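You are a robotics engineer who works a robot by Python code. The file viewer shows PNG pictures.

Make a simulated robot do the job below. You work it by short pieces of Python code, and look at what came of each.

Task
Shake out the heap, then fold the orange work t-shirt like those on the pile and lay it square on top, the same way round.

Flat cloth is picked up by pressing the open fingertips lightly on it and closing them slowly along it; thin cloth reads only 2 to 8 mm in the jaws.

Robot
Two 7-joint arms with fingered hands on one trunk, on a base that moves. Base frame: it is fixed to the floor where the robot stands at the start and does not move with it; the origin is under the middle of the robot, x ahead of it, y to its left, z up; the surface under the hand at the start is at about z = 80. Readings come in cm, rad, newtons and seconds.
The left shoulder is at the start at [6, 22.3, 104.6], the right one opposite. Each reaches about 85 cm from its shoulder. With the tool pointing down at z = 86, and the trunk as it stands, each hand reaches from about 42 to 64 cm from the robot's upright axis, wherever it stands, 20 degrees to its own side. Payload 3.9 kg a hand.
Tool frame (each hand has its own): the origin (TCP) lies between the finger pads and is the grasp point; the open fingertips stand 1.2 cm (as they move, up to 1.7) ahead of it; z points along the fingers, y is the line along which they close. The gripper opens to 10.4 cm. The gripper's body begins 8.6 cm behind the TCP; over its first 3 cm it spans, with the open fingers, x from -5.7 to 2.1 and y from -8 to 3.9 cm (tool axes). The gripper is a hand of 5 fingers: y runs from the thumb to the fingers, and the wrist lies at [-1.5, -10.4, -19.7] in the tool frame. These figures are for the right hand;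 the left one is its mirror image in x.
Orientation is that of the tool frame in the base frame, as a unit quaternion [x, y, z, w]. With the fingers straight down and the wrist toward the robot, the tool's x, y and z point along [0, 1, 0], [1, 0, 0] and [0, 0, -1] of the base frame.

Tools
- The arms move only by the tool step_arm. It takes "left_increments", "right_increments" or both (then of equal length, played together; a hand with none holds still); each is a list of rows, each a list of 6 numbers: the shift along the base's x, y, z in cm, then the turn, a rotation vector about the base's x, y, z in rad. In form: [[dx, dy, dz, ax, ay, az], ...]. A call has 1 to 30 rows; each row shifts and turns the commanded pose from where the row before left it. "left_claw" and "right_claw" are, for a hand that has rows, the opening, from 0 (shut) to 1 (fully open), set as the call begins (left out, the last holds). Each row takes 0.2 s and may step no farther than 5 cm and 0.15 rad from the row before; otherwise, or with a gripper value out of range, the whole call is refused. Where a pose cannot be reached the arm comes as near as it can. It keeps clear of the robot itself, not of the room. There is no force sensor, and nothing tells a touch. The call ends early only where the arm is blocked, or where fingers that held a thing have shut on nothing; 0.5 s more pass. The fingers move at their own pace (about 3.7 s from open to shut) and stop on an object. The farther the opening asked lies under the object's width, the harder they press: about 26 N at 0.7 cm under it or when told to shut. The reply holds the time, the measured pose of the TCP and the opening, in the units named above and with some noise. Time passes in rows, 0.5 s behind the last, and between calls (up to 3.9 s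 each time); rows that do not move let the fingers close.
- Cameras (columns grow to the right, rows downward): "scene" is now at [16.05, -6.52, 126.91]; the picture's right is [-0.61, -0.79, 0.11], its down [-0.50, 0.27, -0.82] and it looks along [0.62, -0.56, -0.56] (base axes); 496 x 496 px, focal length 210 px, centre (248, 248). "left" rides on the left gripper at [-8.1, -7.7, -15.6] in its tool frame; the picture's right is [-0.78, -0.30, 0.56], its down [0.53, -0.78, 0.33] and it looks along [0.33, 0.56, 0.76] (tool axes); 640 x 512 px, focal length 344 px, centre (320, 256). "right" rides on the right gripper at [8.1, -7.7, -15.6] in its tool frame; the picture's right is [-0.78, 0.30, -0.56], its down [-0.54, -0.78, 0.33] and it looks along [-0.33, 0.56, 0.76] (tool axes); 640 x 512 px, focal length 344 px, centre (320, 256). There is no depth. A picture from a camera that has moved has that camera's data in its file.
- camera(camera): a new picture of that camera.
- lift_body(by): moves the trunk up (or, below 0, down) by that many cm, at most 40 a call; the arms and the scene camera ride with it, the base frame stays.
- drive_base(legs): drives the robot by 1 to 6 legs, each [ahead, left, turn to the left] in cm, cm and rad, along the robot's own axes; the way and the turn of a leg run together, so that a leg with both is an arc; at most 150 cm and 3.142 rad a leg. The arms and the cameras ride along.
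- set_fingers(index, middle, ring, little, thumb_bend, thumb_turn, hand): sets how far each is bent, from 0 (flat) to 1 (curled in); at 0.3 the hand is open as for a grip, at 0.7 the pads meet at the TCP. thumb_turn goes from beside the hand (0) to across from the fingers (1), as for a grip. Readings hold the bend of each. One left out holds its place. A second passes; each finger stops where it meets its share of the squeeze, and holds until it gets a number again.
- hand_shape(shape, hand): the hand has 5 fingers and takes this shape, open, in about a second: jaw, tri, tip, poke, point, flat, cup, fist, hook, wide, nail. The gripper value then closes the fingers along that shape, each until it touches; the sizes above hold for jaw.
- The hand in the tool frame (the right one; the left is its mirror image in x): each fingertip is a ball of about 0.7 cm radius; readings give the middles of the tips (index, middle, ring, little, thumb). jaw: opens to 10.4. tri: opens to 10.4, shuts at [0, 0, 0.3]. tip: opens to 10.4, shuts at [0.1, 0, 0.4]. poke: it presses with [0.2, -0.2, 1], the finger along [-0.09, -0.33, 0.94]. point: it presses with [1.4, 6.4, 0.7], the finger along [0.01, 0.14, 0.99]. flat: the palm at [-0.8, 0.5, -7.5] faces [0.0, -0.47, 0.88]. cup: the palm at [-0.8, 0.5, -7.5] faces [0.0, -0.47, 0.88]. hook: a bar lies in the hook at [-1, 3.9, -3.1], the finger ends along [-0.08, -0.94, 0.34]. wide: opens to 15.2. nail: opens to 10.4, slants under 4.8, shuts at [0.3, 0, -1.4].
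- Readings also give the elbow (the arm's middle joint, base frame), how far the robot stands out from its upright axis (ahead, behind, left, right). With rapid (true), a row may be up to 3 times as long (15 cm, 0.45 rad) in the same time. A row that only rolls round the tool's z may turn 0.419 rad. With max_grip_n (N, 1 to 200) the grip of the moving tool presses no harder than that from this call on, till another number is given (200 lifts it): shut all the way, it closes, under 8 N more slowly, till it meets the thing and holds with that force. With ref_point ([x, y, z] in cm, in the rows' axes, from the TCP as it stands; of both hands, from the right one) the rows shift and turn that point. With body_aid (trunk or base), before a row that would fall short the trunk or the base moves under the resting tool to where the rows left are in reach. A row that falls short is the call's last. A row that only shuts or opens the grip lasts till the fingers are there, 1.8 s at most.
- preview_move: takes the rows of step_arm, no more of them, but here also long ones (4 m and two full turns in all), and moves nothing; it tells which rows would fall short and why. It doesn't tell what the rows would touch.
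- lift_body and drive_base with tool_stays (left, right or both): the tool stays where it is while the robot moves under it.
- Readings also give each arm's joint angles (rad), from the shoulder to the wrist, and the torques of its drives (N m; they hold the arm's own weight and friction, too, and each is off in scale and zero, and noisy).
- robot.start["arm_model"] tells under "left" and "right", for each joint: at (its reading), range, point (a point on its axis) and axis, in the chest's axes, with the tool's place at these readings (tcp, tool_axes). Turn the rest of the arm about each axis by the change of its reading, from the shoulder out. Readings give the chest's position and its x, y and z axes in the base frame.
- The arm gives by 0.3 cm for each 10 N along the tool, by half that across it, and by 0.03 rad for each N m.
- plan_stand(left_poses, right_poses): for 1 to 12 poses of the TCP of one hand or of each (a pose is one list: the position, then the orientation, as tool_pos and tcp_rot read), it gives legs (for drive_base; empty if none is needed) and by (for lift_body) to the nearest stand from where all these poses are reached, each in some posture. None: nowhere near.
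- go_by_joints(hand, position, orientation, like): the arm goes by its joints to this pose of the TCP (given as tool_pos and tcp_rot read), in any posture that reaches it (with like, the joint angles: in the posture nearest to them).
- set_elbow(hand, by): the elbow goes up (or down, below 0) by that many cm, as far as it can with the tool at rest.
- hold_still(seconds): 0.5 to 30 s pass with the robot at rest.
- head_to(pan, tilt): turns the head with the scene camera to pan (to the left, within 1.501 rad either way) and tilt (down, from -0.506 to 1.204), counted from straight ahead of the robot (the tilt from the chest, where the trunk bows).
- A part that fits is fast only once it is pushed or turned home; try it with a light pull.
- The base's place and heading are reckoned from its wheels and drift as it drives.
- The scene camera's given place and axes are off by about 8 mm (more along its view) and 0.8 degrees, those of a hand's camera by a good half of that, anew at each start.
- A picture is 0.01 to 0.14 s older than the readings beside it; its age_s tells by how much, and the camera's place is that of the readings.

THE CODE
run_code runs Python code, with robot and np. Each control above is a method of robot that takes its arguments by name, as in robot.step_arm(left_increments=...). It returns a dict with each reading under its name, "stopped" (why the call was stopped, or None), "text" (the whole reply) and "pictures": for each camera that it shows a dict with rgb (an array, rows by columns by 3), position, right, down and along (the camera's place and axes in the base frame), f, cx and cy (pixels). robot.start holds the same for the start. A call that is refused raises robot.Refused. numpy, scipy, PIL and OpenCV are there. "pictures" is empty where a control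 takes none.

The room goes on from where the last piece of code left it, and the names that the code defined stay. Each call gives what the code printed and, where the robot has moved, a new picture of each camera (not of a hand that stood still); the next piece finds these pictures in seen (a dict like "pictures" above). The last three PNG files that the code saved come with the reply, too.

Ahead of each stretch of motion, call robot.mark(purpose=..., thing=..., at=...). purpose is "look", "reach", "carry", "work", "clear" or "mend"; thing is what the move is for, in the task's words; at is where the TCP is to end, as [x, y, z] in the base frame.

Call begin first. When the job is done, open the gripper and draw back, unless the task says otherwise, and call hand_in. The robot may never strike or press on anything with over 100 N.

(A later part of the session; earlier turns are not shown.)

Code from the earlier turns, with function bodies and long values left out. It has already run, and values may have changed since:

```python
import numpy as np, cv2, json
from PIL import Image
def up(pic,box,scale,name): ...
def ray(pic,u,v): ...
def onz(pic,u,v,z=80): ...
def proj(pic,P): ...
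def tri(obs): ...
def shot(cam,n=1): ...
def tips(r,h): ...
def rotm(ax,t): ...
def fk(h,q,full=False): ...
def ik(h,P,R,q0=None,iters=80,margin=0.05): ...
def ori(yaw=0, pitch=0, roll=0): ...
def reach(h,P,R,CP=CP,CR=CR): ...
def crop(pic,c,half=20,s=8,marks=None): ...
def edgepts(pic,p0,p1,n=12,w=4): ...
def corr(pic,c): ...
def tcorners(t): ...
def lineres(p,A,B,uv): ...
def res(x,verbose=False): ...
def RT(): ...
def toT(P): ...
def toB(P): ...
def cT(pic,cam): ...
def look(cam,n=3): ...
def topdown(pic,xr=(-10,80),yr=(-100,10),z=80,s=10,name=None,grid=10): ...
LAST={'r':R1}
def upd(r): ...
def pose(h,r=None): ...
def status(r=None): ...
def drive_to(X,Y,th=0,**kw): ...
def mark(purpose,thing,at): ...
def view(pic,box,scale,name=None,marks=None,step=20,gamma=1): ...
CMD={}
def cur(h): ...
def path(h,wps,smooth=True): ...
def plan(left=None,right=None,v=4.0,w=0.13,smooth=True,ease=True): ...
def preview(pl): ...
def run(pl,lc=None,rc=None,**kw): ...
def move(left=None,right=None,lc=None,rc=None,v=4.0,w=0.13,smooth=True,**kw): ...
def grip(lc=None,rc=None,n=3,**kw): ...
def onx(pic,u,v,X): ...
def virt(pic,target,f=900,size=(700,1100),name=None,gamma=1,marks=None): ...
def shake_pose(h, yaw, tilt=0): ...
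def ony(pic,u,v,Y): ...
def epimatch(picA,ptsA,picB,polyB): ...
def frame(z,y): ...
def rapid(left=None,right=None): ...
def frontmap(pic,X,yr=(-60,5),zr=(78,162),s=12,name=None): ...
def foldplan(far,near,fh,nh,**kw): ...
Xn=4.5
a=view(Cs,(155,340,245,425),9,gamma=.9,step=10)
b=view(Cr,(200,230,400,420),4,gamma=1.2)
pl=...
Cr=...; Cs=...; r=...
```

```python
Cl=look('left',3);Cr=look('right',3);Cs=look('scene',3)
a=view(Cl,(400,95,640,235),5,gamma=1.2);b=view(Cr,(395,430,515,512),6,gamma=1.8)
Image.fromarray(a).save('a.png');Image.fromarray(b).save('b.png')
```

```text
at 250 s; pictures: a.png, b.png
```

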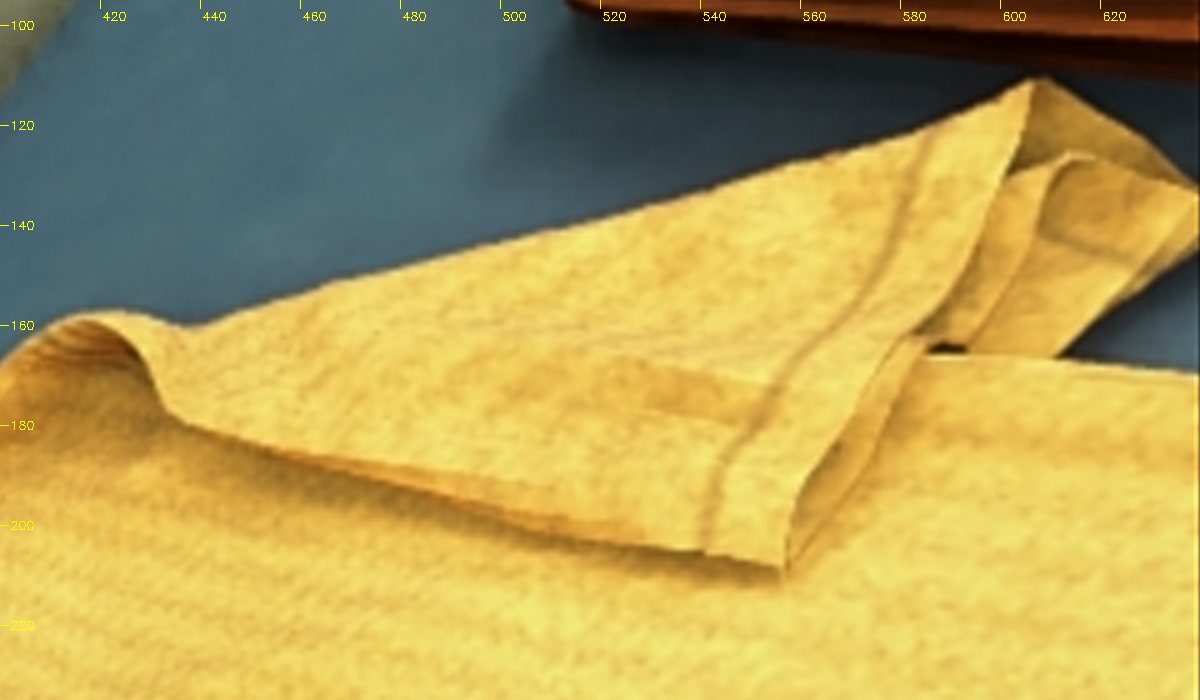

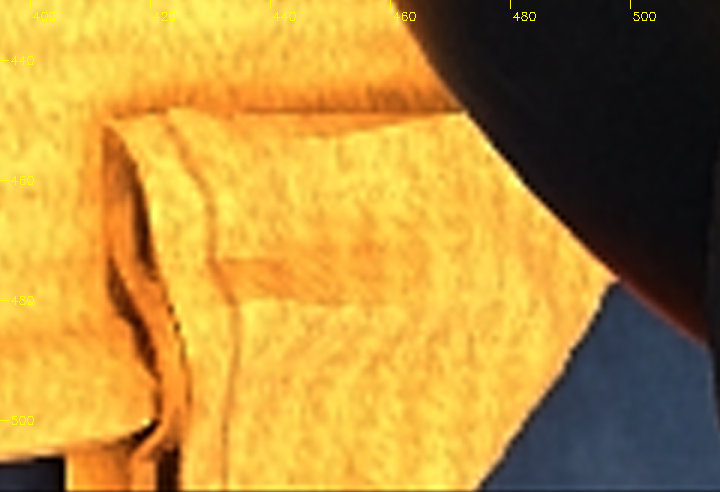

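```python
print(tri([(Cl,557,208.5),(Cr,412.5,450)]),tri([(Cl,541,205.5),(Cr,422.5,448.5)]))
Xn=4.8
appR=[([34,-44,93],ori(1.3,0.05)),([45.3,-46.4,86.5],ori(1.4,0.03)),([45.3,-46.4,82.0],ori(1.4,0.03))]
appL=[([18,-36,96],ori(-1.1,0.05)),([Xn,-51.4,86.5],ori(-1.57,0)),([Xn,-51.4,81.0],ori(-1.57,0))]
fR=[([46,-45,89],ori(1.3,0.05)),([48.5,-40,96],ori(1.0,0.1)),([51,-31,93.5],ori(0.75,0.2)),([51.5,-24.5,86],ori(0.55,0.25))]
fL=[([Xn,-49.6,85],ori(-1.57,0.05)),([Xn,-44,87.8],ori(-1.57,0.2)),([Xn-.1,-39,86.5],ori(-1.57,0.35)),([Xn-.2,-36.0,83.8],ori(-1.57,0.45))]
r=preview(plan(left=appL+fL,right=appR+fR))
pl=plan(left=appL,right=appR,v=[4.5,4,1.8],w=0.14);r=preview(pl)
```

```text
(array([ 42.95, -45.26,  80.43]), array([0.15, 0.15])) (array([ 44.29, -45.01,  80.8 ]), array([0.09, 0.09]))
preview: every row is in reach
left fingertips at the last pose, as now bent (base frame): [[40.7, -28.8, 84.2], [42.2, -29.5, 84.3], [43.9, -30.0, 84.6], [45.4, -30.2, 85.8], [42.7, -25.2, 82.4]]
right fingertips at the last pose, as now bent (base frame): [[92.1, -32.4, 86.1], [92.4, -34.1, 86.1], [92.5, -35.7, 86.5], [92.7, -37.2, 87.7], [87.5, -33.8, 85.0]]
preview: every row is in reach
left fingertips at the last pose, as now bent (base frame): [[35.2, -43.3, 80.5], [36.7, -44.0, 80.5], [38.3, -44.6, 80.9], [39.6, -45.3, 82.1], [37.4, -39.3, 80.6]]
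right fingertips at the last pose, as now bent (base frame): [[76.7, -49.2, 81.5], [78.2, -50.0, 81.5], [79.6, -50.9, 81.9], [80.9, -51.5, 83.2], [74.7, -53.7, 81.5]]
at 250 s; pictures: scene
```

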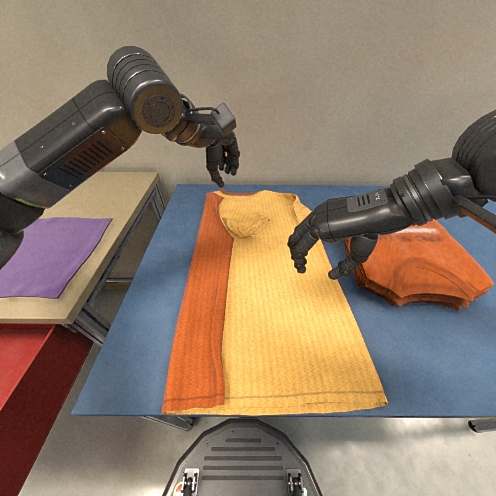

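```python
appR=[([36,-46,92],ori(1.35,0.05)),([45.3,-46.5,86.5],ori(1.4,0.03)),([45.3,-46.5,81.6],ori(1.4,0.03))]
appL=[([17,-27,96],ori(-1.1,0.05)),([Xn,-51.4,86.5],ori(-1.57,0)),([Xn,-51.4,81.0],ori(-1.57,0))]
pl=plan(left=appL,right=appR,v=[4.5,4,1.8],w=0.14);r=preview(pl)
print(np.linalg.norm(pl['left'][1]-pl['right'][1],axis=1).round(0))
if 'every row' in r['text']:
    mark('reach','right side of the t-shirt (cuff and hem)',[45.3,-46.5,81.6])
    r=run(pl,lc=0.3,rc=0.27);status()
    Cr=look('right',2);Cl=look('left',2)
    Image.fromarray(np.hstack([view(Cr,(200,220,420,440),3.5,gamma=1.5),view(Cl,(220,220,440,440),3.5,gamma=1.1)])).save('a.png')
```

```text
preview: every row is in reach
left fingertips at the last pose, as now bent (base frame): [[35.2, -43.3, 80.4], [36.7, -44.0, 80.4], [38.3, -44.6, 80.8], [39.7, -45.3, 82.0], [37.4, -39.3, 80.6]]
right fingertips at the last pose, as now bent (base frame): [[76.7, -49.3, 81.1], [78.2, -50.2, 81.1], [79.5, -51.0, 81.5], [80.9, -51.6, 82.7], [74.7, -53.8, 81.1]]
[29. 26. 22. 19. 20. 24. 28. 30. 31. 32. 34. 36. 38. 40. 41. 41. 41. 41.]
left [  4.91 -51.53  81.25] yaw,pitch,roll [-1.57 -0.01 -0.  ] open 3.25 q [1.592, -0.15, -1.569, 1.827, 1.15, -1.049, 0.478] elbow [ 16. -13. 100.]
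right [ 45.42 -46.5   81.6 ] yaw,pitch,roll [1.4  0.03 0.  ] open 2.74 q [1.614, 0.417, -1.314, 0.646, 1.972, -1.36, -1.257] elbow [ 15. -62. 101.]
t 254.2 base [-21.7 -27.8] -0.004 trunk [-17.0, 22.1] out [74.0, 42.0, 28.0, 40.0] stopped None
at 254 s; pictures: scene, right, left, a.png
```

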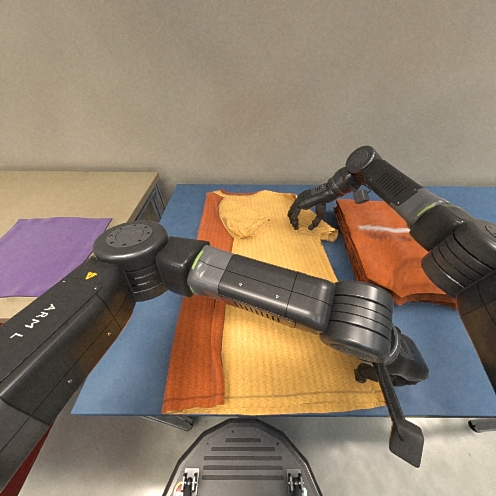

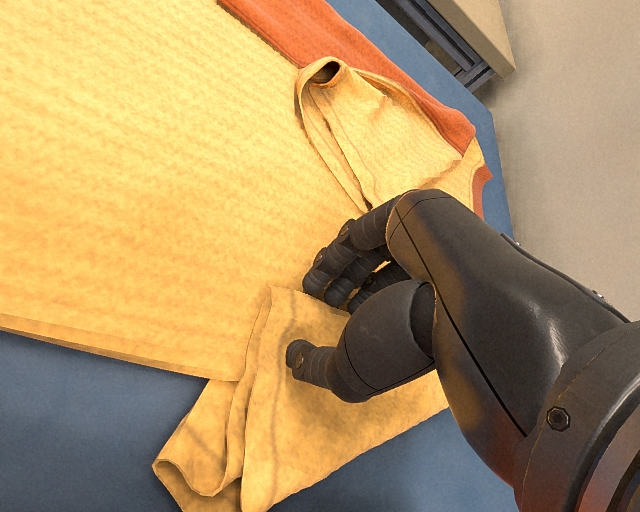

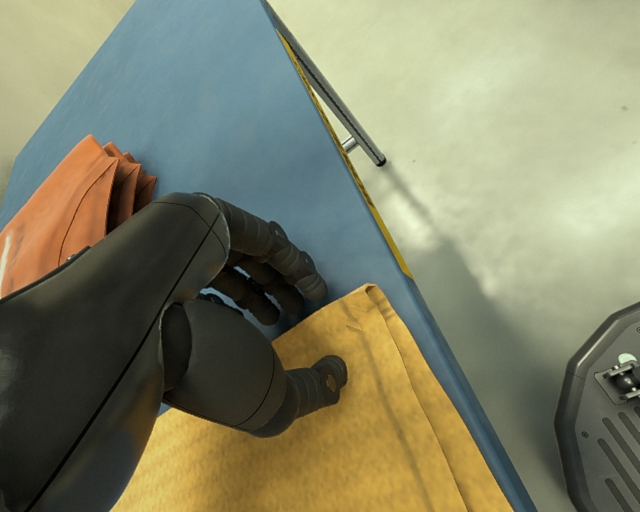

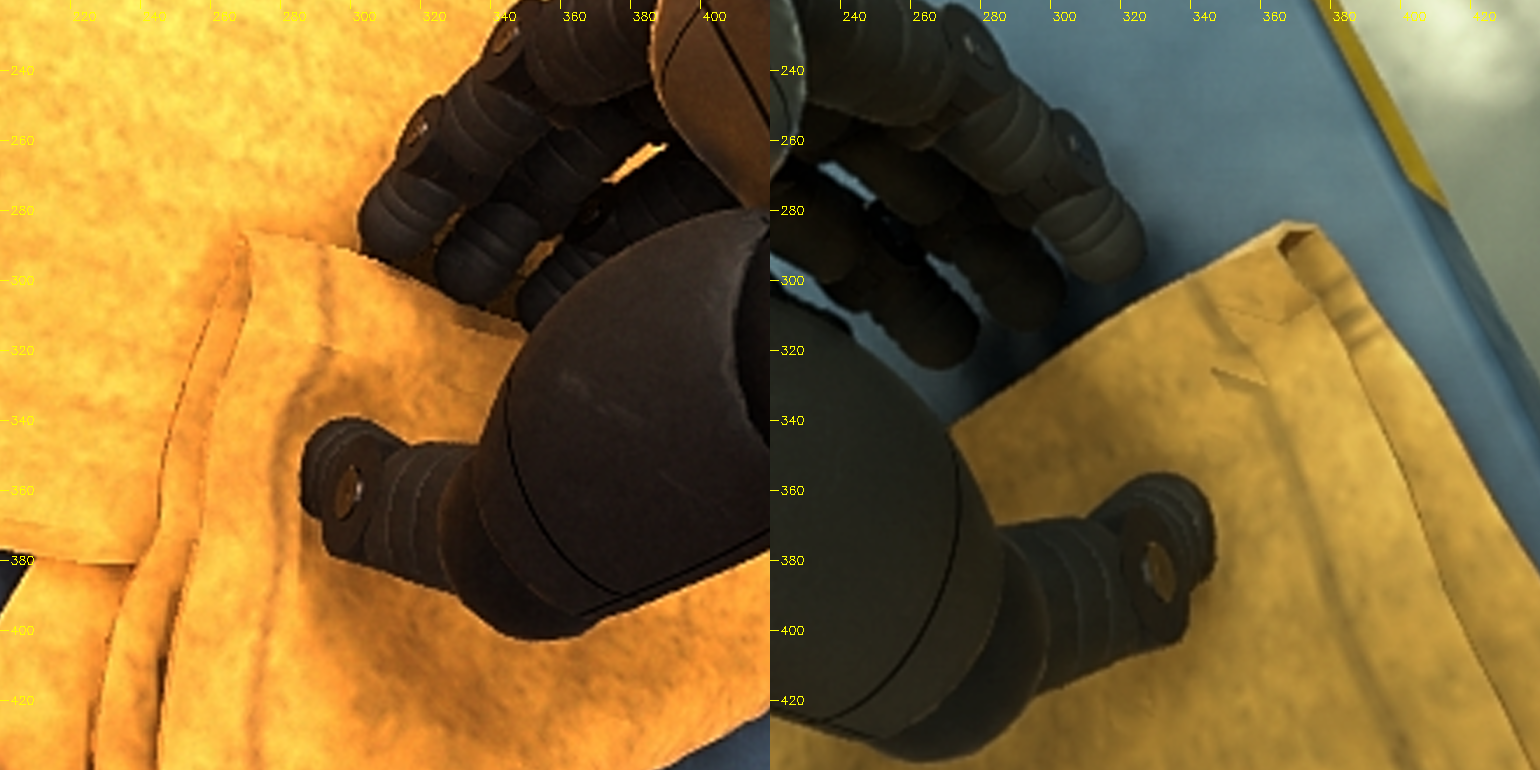

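```python
r=grip(lc=0,rc=0,n=1);print(r['left_fingertips'],r['right_fingertips'])
mark('work','t-shirt (fold the right side in)',[51.5,-23,84])
r=move(left=[([Xn,-50.4,83.5],ori(-1.57,0.03))],right=[([46,-45.5,88],ori(1.3,0.05))],v=2.2);status()
```

```text
[[-0.62, -0.1, 0.28], [0.66, 0.05, 0.32], [2.82, -0.01, 0.05], [4.32, 0.1, -1.25], [0.03, -1.33, 0.22]] [[0.54, 0.43, 0.34], [-0.94, 0.47, 0.4], [-2.67, 0.09, 0.05], [-4.31, 0.1, -1.16], [0.01, -1.01, 0.39]]
left [  4.98 -50.48  83.38] yaw,pitch,roll [-1.57  0.03 -0.  ] open 0.0 q [1.611, -0.101, -1.527, 1.894, 1.162, -1.056, 0.489] elbow [ 17. -11. 100.]
right [ 46.2  -45.53  87.84] yaw,pitch,roll [1.3  0.05 0.  ] open 0.0 q [1.712, 0.442, -1.335, 0.721, 1.984, -1.342, -1.07] elbow [ 15. -63. 104.]
t 258.4 base [-21.7 -27.8] -0.004 trunk [-17.0, 22.1] out [74.0, 42.0, 28.0, 41.0] stopped None
at 258 s; pictures: scene, right, left
```

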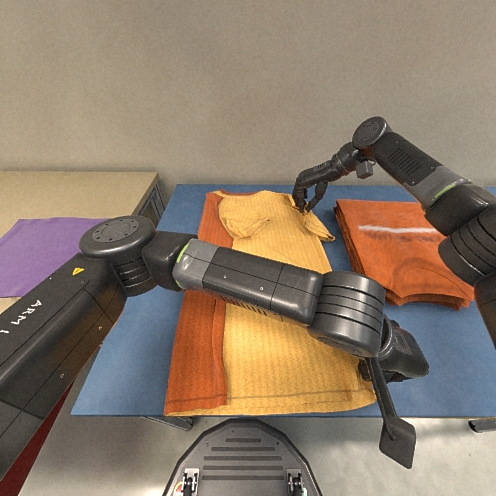

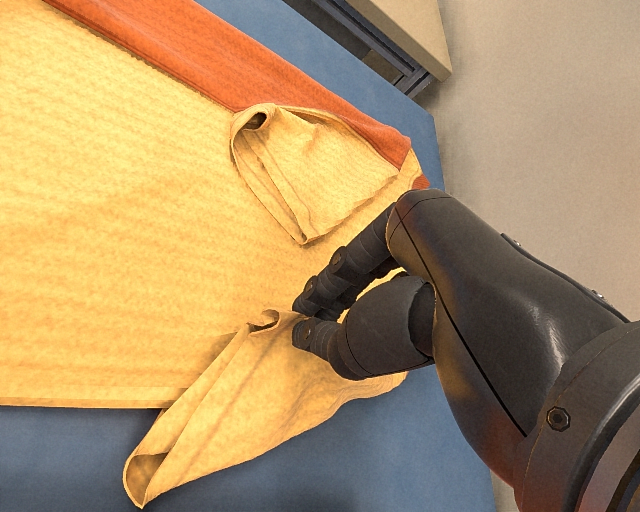

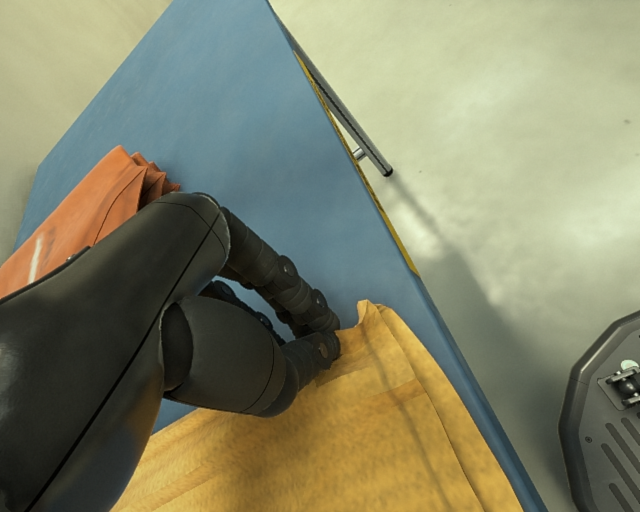

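```python
fR=[([48.5,-40,96],ori(1.0,0.1)),([51,-31,93.5],ori(0.75,0.2)),([51.5,-24.5,86],ori(0.55,0.25))]
fL=[([Xn,-44.5,87.6],ori(-1.57,0.15)),([Xn-.1,-39.5,86.5],ori(-1.57,0.3)),([Xn-.2,-36.5,83.8],ori(-1.57,0.4))]
pl=plan(left=fL,right=fR,v=2.6,w=0.1);r=preview(pl)
if 'every row' in r['text']:
    r=run(pl);status()
    Cs=look('scene',2);Cl=look('left',1);Cr=look('right',1)
    Image.fromarray(np.hstack([topdown(p,(-5,75),(-60,-5),81,10,grid=5) for p in (Cs,Cl,Cr)])).save('a.png')
```

```text
preview: every row is in reach
left fingertips at the last pose, as now bent (base frame): [[41.2, -27.3, 83.3], [42.4, -27.9, 83.3], [44.4, -28.5, 83.6], [45.9, -28.7, 84.8], [42.0, -26.6, 83.1]]
right fingertips at the last pose, as now bent (base frame): [[90.1, -32.8, 85.5], [90.5, -34.2, 85.6], [90.3, -36.1, 85.8], [90.3, -37.7, 87.0], [88.9, -33.6, 85.2]]
left [  4.79 -36.53  83.7 ] yaw,pitch,roll [-1.56  0.4  -0.  ] open 0.0 q [1.381, 0.572, -1.511, 2.414, 0.923, -0.702, 0.393] elbow [11. 10. 94.]
right [ 51.68 -24.55  85.8 ] yaw,pitch,roll [ 0.55  0.25 -0.  ] open 0.0 q [1.785, 0.166, -1.738, 0.974, 1.361, -0.609, 0.429] elbow [ 17. -54. 106.]
t 262.4 base [-21.7 -27.8] -0.004 trunk [-17.0, 22.1] out [77.0, 42.0, 45.0, 33.0] stopped None
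at 262 s; pictures: scene, right, left, a.png
```

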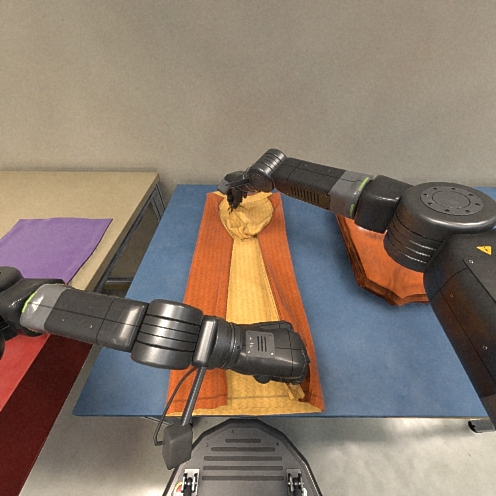

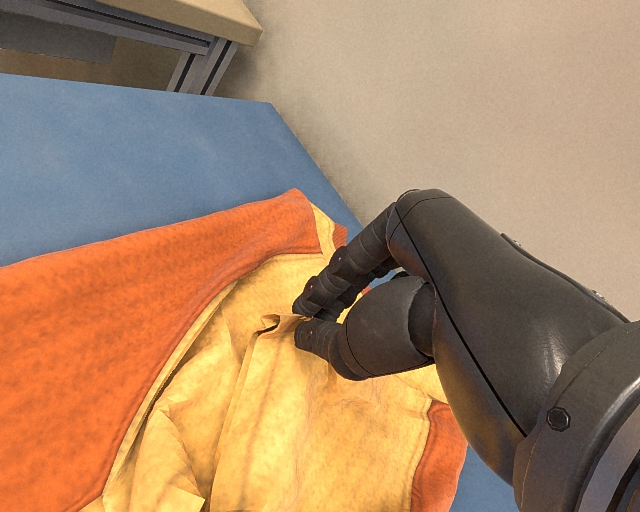

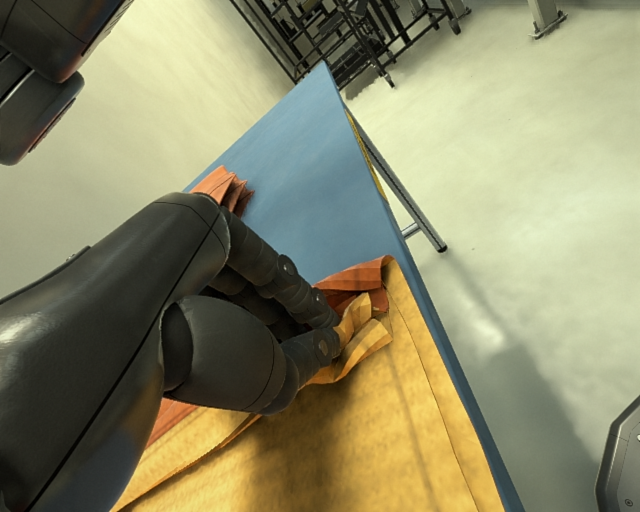

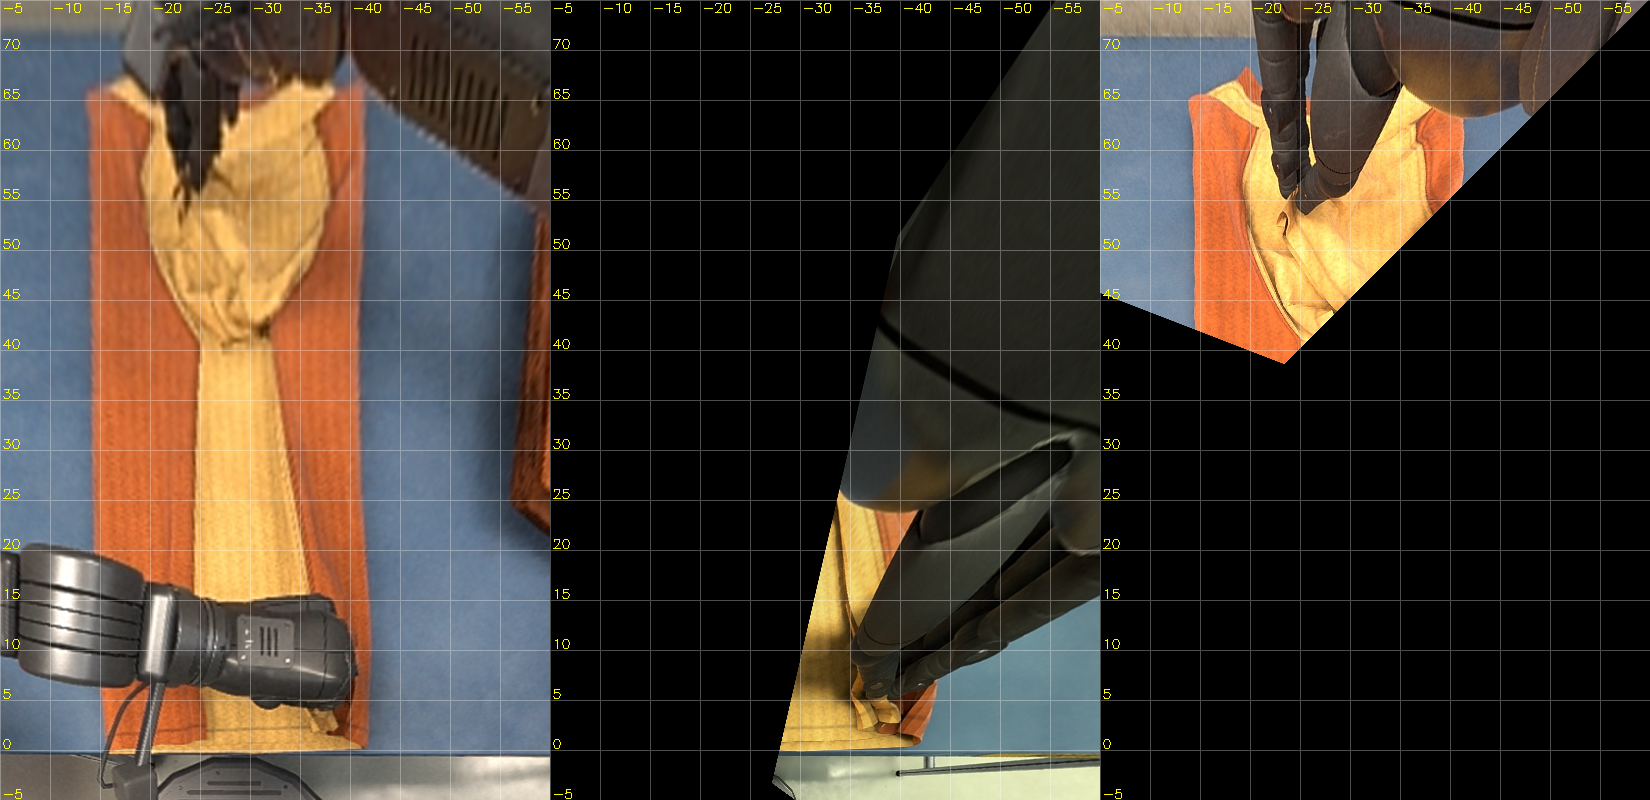

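```python
r=move(left=[([Xn-.2,-34.0,83.0],ori(-1.57,0.3))],right=[([51.3,-23.8,84.2],None)],v=1.1);status()
Cs=look('scene',2);Cl=look('left',2)
Image.fromarray(np.hstack([view(Cs,(255,335,345,425),8,gamma=.9,step=10),view(Cl,(260,220,440,400),4,gamma=1.)])).save('a.png')
print([onz(Cs,u,v,81).round(1) for u,v in [(324,411),(166,413)]])
```

```text
left [  4.8  -34.03  82.91] yaw,pitch,roll [-1.56  0.3  -0.  ] open 0.0 q [1.443, 0.609, -1.536, 2.438, 1.011, -0.763, 0.367] elbow [11. 11. 96.]
right [ 51.46 -23.84  84.07] yaw,pitch,roll [ 0.55  0.25 -0.  ] open 0.0 q [1.758, 0.148, -1.747, 0.967, 1.323, -0.588, 0.463] elbow [ 17. -53. 105.]
t 264.2 base [-21.7 -27.8] -0.004 trunk [-17.0, 22.1] out [77.0, 42.0, 46.0, 32.0] stopped None
[array([  0.2, -41.5,  81. ]), array([  0. , -15.9,  81. ])]
at 264 s; pictures: scene, right, left, a.png
```

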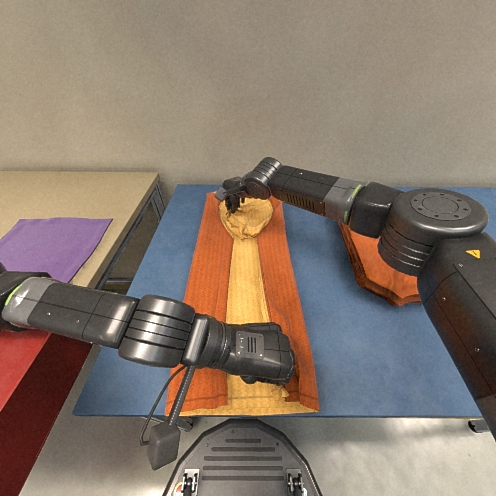

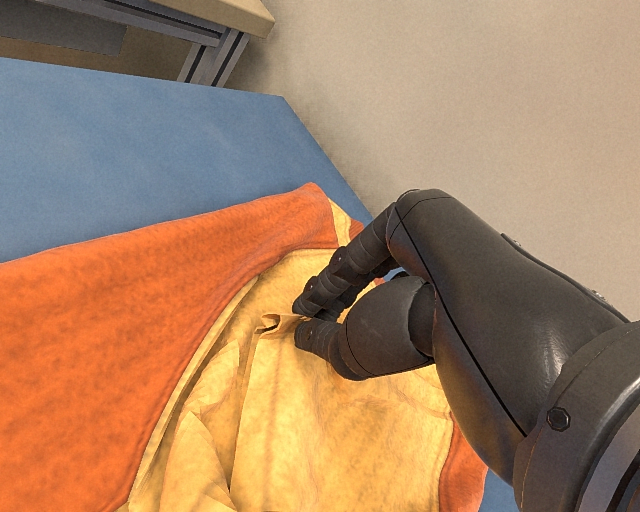

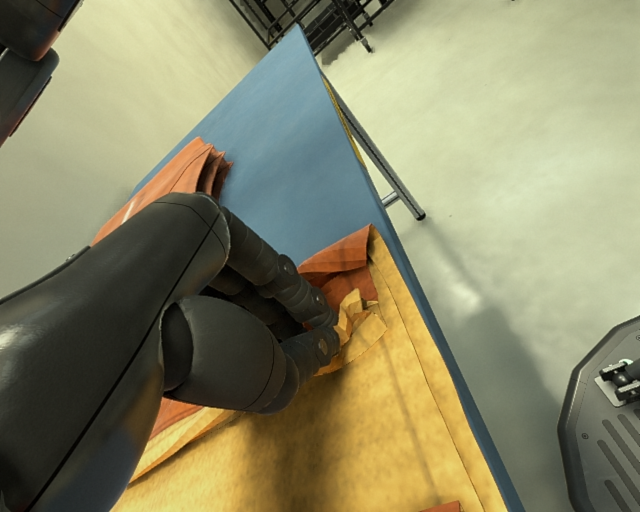

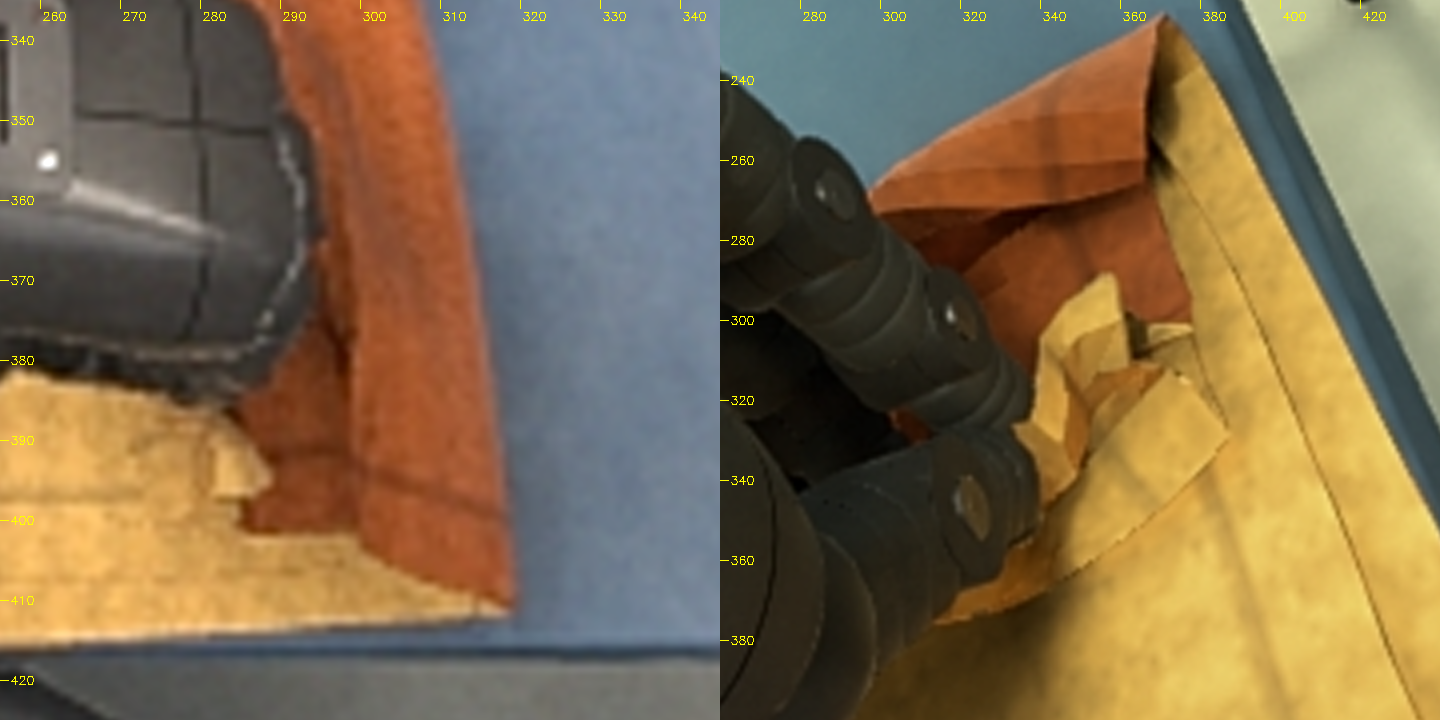

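```python
status()
mark('clear','right side of the t-shirt',[28,-16,100])
r=grip(lc=0.36,rc=0.32,n=1)
pl=plan(left=[([4.6,-34.6,82.7],ori(-1.57,0.08)),([4.8,-29.5,82.8],ori(-1.57,0.05)),([12,-22,93],ori(-1.1,0.05)),([28,-13,100],ori(-0.25,0.1))],
        right=[([51.3,-23.0,86.5],None),([50,-24,91],None),([40,-34,98],ori(0.4,0.15)),([28,-43,100],ori(0.25,0.1))],v=[1.5,2,4,4],w=0.14)
r=preview(pl)
if 'every row' in r['text']:
    r=run(pl);status()
    Cs=look('scene',2);Cl=look('left',1);Cr=look('right',1)
    Image.fromarray(np.hstack([topdown(p,(-5,75),(-55,-2),81,10,grid=5) for p in (Cs,Cl,Cr)])).save('a.png')
```

```text
left [  4.8  -34.03  82.91] yaw,pitch,roll [-1.56  0.3  -0.  ] open 0.0 q [1.443, 0.609, -1.536, 2.438, 1.011, -0.763, 0.367] elbow [11. 11. 96.]
right [ 51.46 -23.84  84.07] yaw,pitch,roll [ 0.55  0.25 -0.  ] open 0.0 q [1.758, 0.148, -1.747, 0.967, 1.323, -0.588, 0.463] elbow [ 17. -53. 105.]
t 264.2 base [-21.7 -27.8] -0.004 trunk [-17.0, 22.1] out [77.0, 42.0, 46.0, 32.0] stopped None
preview: every row is in reach
left fingertips at the last pose, as now bent (base frame): [[73.9, -16.2, 99.7], [74.9, -14.8, 99.7], [75.9, -13.4, 100.1], [76.8, -12.2, 101.3], [70.0, -12.6, 99.3]]
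right fingertips at the last pose, as now bent (base frame): [[63.6, -41.8, 99.7], [63.4, -43.5, 99.7], [63.2, -45.1, 100.1], [63.1, -46.5, 101.3], [58.7, -41.8, 99.3]]
left [ 28.18 -12.99  99.83] yaw,pitch,roll [-0.25  0.1   0.  ] open 3.75 q [1.99, 0.895, -1.365, 2.101, 1.285, -1.417, 0.99] elbow [  6.  19. 110.]
right [ 28.08 -43.05  99.88] yaw,pitch,roll [0.25 0.1  0.  ] open 3.33 q [2.286, 0.902, -1.721, 2.096, 1.381, -1.213, 1.021] elbow [  3. -75. 116.]
t 269.9 base [-21.7 -27.8] -0.004 trunk [-17.0, 22.1] out [56.0, 42.0, 53.0, 53.0] stopped None
at 270 s; pictures: scene, right, left, a.png
```

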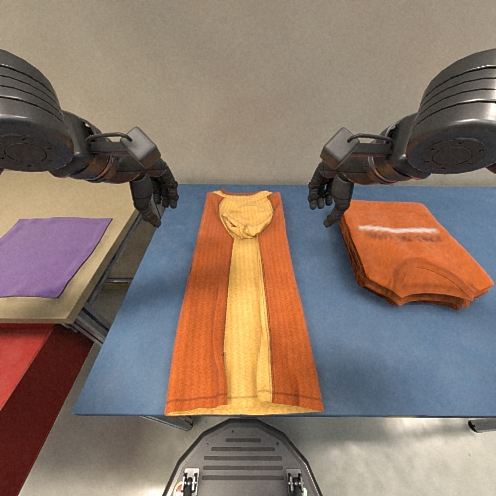

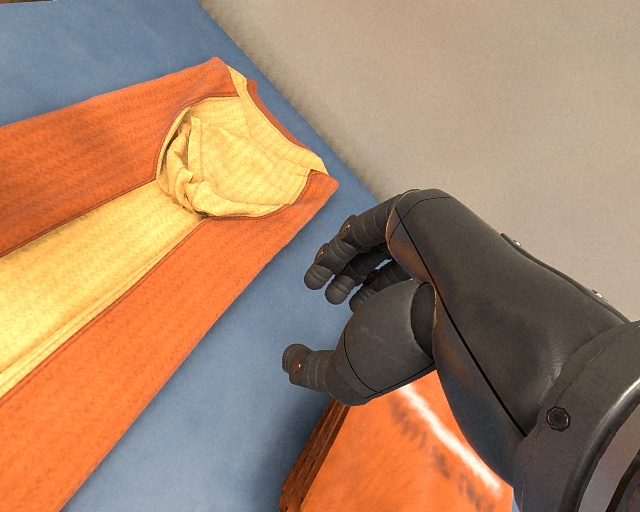

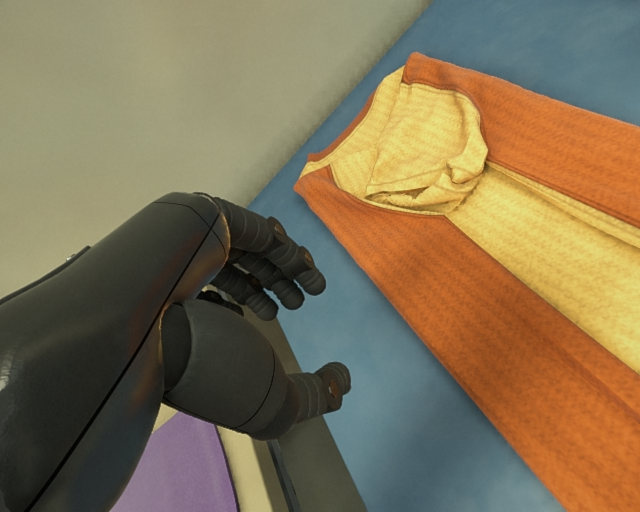

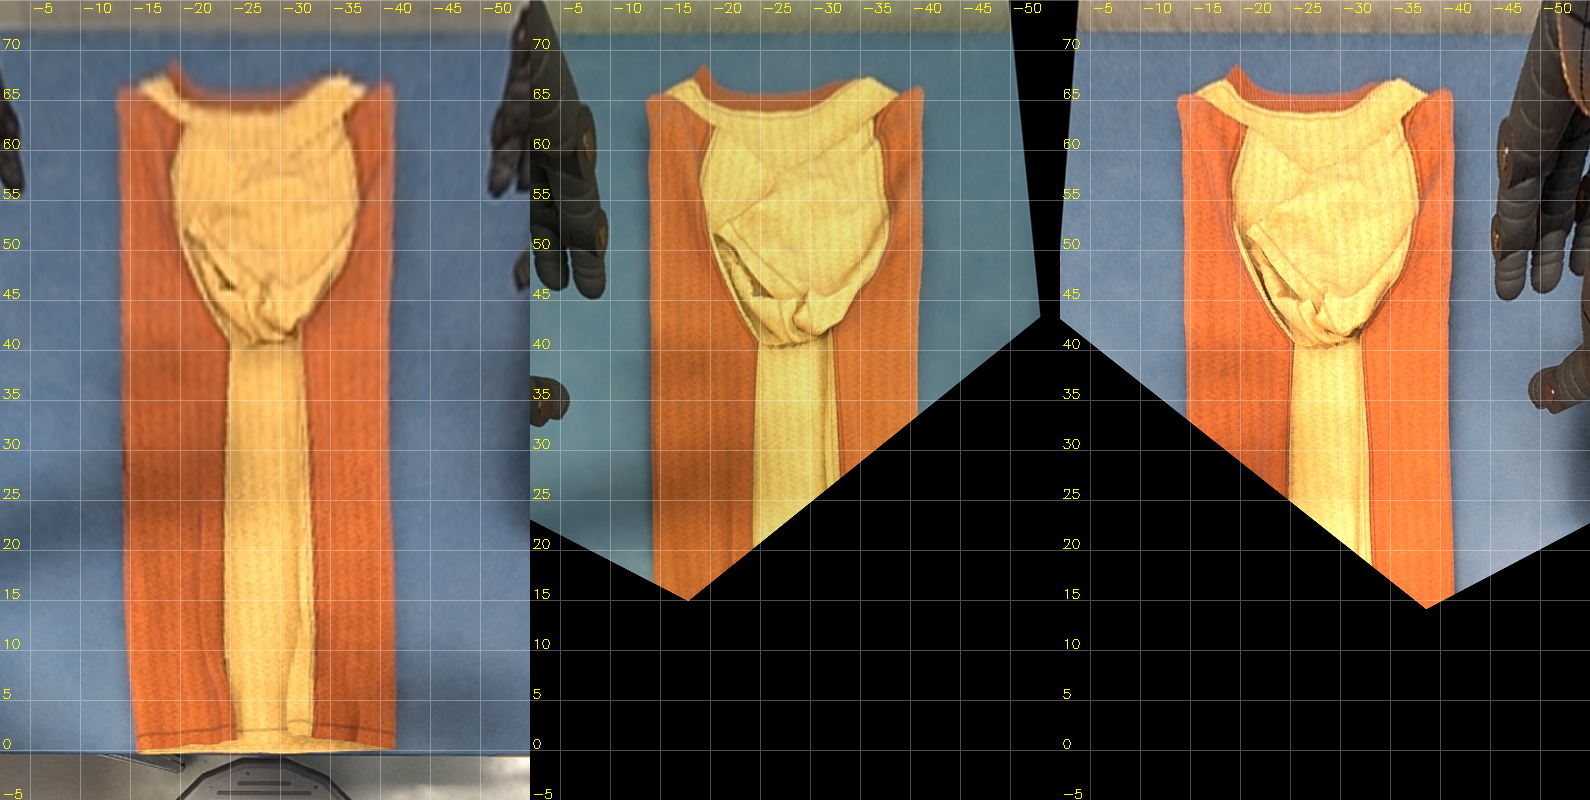

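```python
mark('reach','hem of the t-shirt',[2,-18.7,81.2])
r=drive_to(-47,-28);CMD.clear();status()
Cs=look('scene',2);Cl=look('left',1);Cr=look('right',1)
Image.fromarray(np.hstack([topdown(p,(-8,30),(-55,3),80.5,11,grid=5) for p in (Cs,Cl,Cr)])).save('a.png')
RL=lambda p,y=0.12,ro=0.13: ori(-y,p,-ro)
RR=lambda p,y=0.12,ro=0.13: ori(y,p,ro)
pl=plan(left=[([1.8,-18.7,87],RL(0)),([1.8,-18.7,81.15],RL(0))],right=[([1.9,-38.3,87],RR(0)),([1.9,-38.3,81.15],RR(0))],v=[4,1.8]);r=preview(pl)
```

```text
left [  2.84 -13.08  99.9 ] yaw,pitch,roll [-0.24  0.1   0.  ] open 3.75 q [1.99, 0.894, -1.365, 2.101, 1.286, -1.417, 0.99] elbow [-19.  19. 110.]
right [  2.89 -43.08  99.94] yaw,pitch,roll [0.26 0.1  0.  ] open 3.33 q [2.288, 0.901, -1.721, 2.096, 1.381, -1.213, 1.021] elbow [-22. -75. 116.]
t 272.2 base [-46.5 -27.9] -0.001 trunk [-17.0, 22.1] out [56.0, 43.0, 53.0, 53.0] stopped None
preview: every row is in reach
left fingertips at the last pose, as now bent (base frame): [[47.6, -11.6, 80.8], [48.4, -10.1, 80.6], [49.2, -8.6, 80.8], [50.1, -7.2, 81.8], [43.2, -8.5, 80.8]]
right fingertips at the last pose, as now bent (base frame): [[41.0, -28.1, 80.8], [40.6, -29.7, 80.6], [40.2, -31.4, 80.7], [40.0, -32.9, 81.7], [36.1, -27.4, 80.8]]
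at 272 s; pictures: scene, right, left, a.png
```

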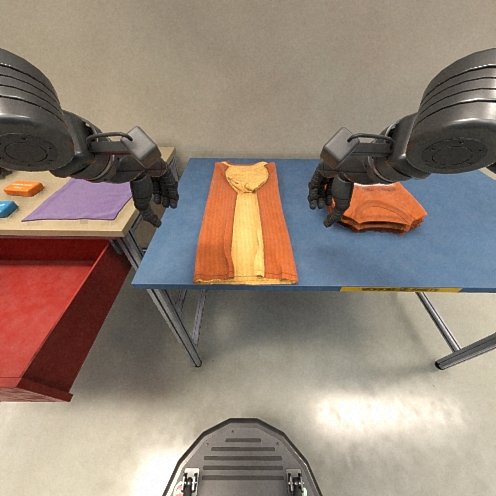

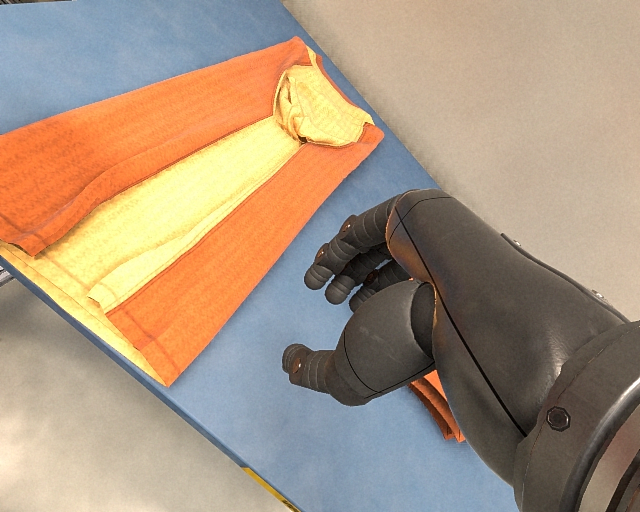

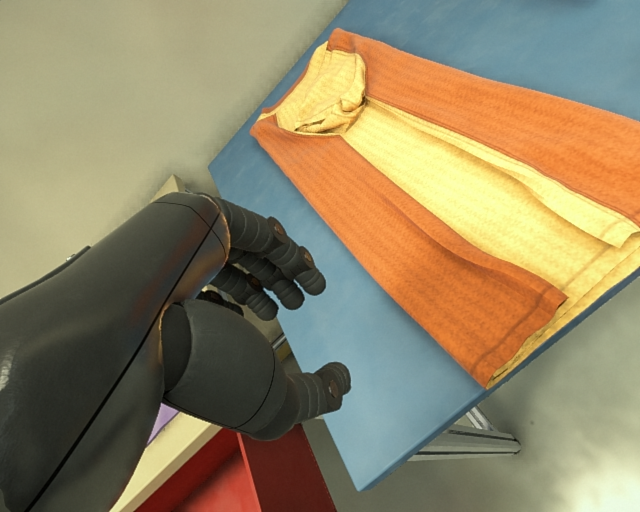

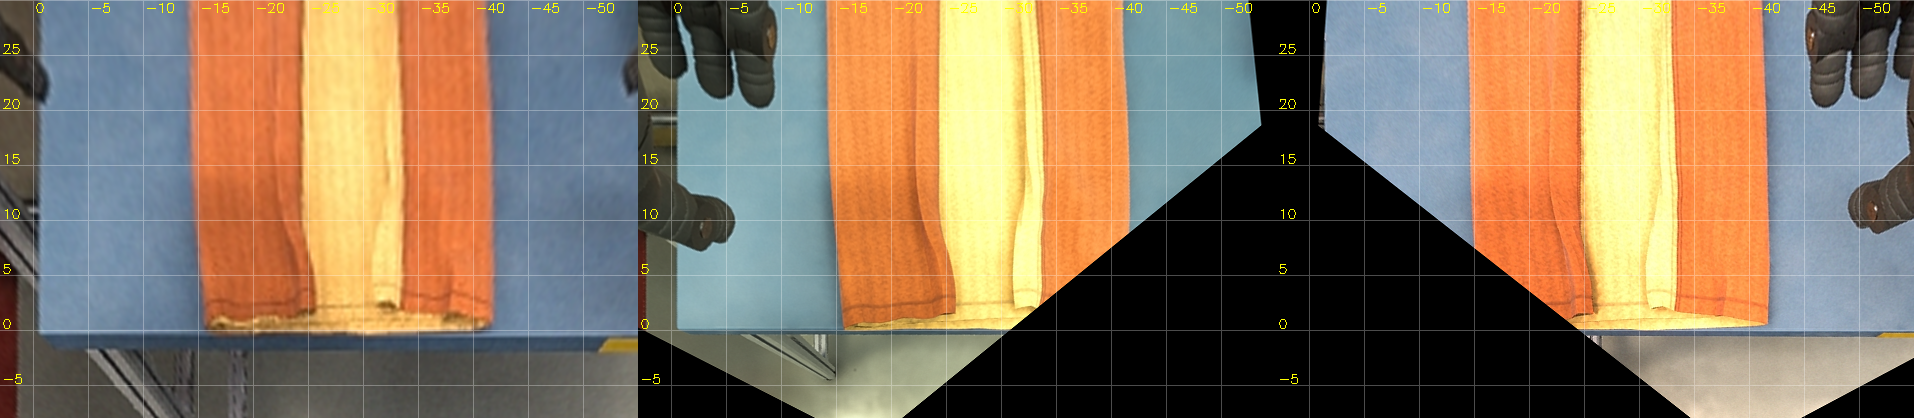

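```python
pl=plan(left=[([1.7,-18.9,87],RL(0.1,0.1,0.1)),([1.6,-18.9,81.2],RL(0.1,0.1,0.1))],right=[([1.9,-38.3,87],RR(0.1,0.1,0.1)),([1.8,-38.3,81.2],RR(0.1,0.1,0.1))],v=[4,1.8]);r=preview(pl)
if 'every row' in r['text']:
    r=run(pl,lc=0.4,rc=0.4);status()
    G0={k:look(k,1) for k in ('left','right')}
    r=grip(lc=0,rc=0,n=1);status();print(r['left_fingertips'],r['right_fingertips'])
    Image.fromarray(np.hstack([G0['left']['rgb'],G0['right']['rgb']])).save('a.png')
```

```text
preview: every row is in reach
left fingertips at the last pose, as now bent (base frame): [[47.4, -11.7, 81.1], [48.1, -10.2, 80.9], [48.9, -8.6, 81.2], [49.7, -7.2, 82.2], [42.9, -8.7, 80.6]]
right fingertips at the last pose, as now bent (base frame): [[41.0, -28.1, 81.0], [40.5, -29.7, 80.9], [40.0, -31.4, 81.1], [39.7, -32.9, 82.2], [36.1, -27.4, 80.6]]
left [  1.66 -18.95  81.34] yaw,pitch,roll [-0.1   0.11 -0.1 ] open 4.09 q [1.606, 0.768, -1.593, 2.222, 0.677, -1.321, 1.499] elbow [-16.  16. 101.]
right [  1.81 -38.27  81.31] yaw,pitch,roll [0.1 0.1 0.1] open 4.06 q [1.883, 0.766, -1.904, 2.22, 0.724, -1.159, 1.641] elbow [-16. -72. 107.]
t 274.2 base [-46.5 -27.9] -0.001 trunk [-17.0, 22.1] out [55.0, 42.0, 50.0, 51.0] stopped None
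left [  1.68 -18.97  81.49] yaw,pitch,roll [-0.1   0.11 -0.1 ] open 0.0 q [1.607, 0.768, -1.59, 2.22, 0.682, -1.321, 1.497] elbow [-16.  15. 101.]
right [  1.84 -38.21  81.49] yaw,pitch,roll [0.1 0.1 0.1] open 0.0 q [1.887, 0.766, -1.901, 2.218, 0.73, -1.157, 1.639] elbow [-16. -72. 107.]
t 277.7 base [-46.5 -27.9] -0.001 trunk [-17.0, 22.1] out [53.0, 43.0, 50.0, 51.0] stopped None
[[-0.55, 0.07, 0.42], [1.13, 0.16, 0.31], [2.8, 0.02, 0.06], [4.23, 0.21, -1.19], [0.06, -1.31, 0.14]] [[0.57, -0.01, 0.26], [-1.06, 0.12, 0.28], [-2.8, -0.07, -0.07], [-4.25, 0.23, -1.21], [0.17, -1.47, 0.33]]
at 278 s; pictures: scene, right, left, a.png
```

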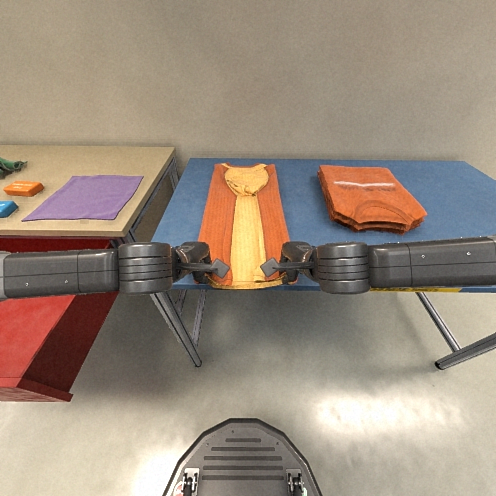

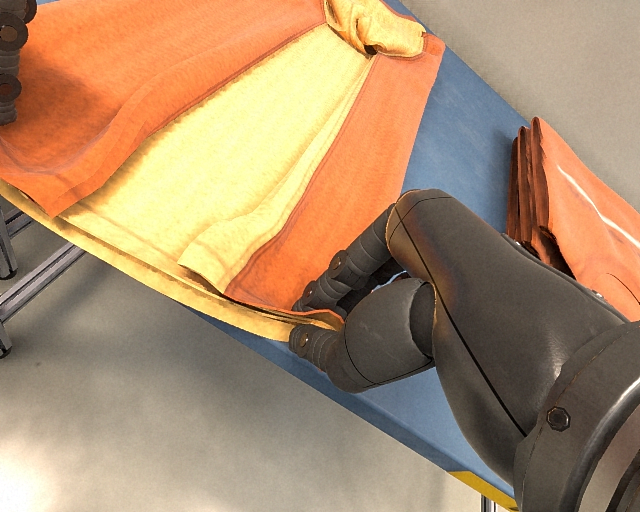

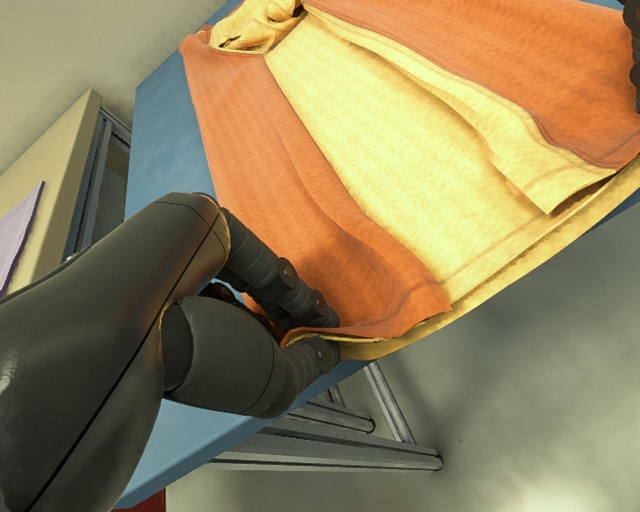

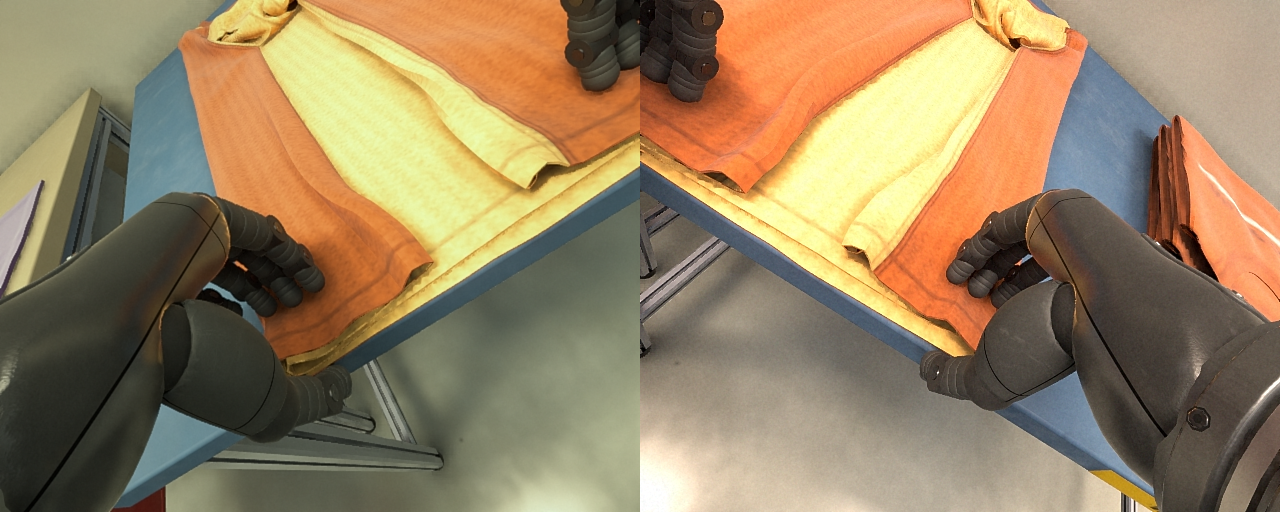

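```python
pl=plan(left=[([0,-18.7,84.5],RL(0.05)),([-9,-18.6,86],RL(0.1,0.15,0.13))],right=[([0.1,-38.3,84.5],RR(0.05)),([-9,-38.2,86],RR(0.1,0.15,0.13))],v=2);r=preview(pl)
if 'every row' in r['text']:
    mark('work','t-shirt (fold the hem up to the shoulders)',[47,-17.8,84])
    r=run(pl);status()
    Cs=look('scene',2);Cl=look('left',1);Cr=look('right',1)
    Image.fromarray(np.hstack([topdown(p,(-12,62),(-55,-2),81,10,grid=5) for p in (Cs,Cl,Cr)])).save('a.png')
```

```text
preview: left hand would fall short: row 7, 8 (row 7: joint 4 at its end (1 is at the shoulder); short by 1.3 cm and 0.0 rad; the last pose is in reach with the trunk moved by 5.0 cm; with body_aid the robot looks for a place from which the rows are in reach)
right hand would fall short: row 7, 8 (row 7: joint 4 at its end (1 is at the shoulder); short by 1.5 cm and 0.0 rad; the last pose is in reach with the trunk moved by 5.0 cm; with body_aid the robot looks for a place from which the rows are in reach)
left fingertips at the last pose, as now bent (base frame): [[35.3, -6.5, 85.7], [36.2, -5.1, 85.6], [37.0, -3.4, 85.5], [37.9, -2.0, 86.6], [34.4, -5.2, 85.6]]
right fingertips at the last pose, as now bent (base frame): [[28.8, -23.3, 85.6], [28.2, -25.0, 85.4], [27.8, -26.7, 85.6], [27.6, -28.3, 86.6], [27.3, -23.5, 85.5]]
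at 278 s; pictures: scene
```

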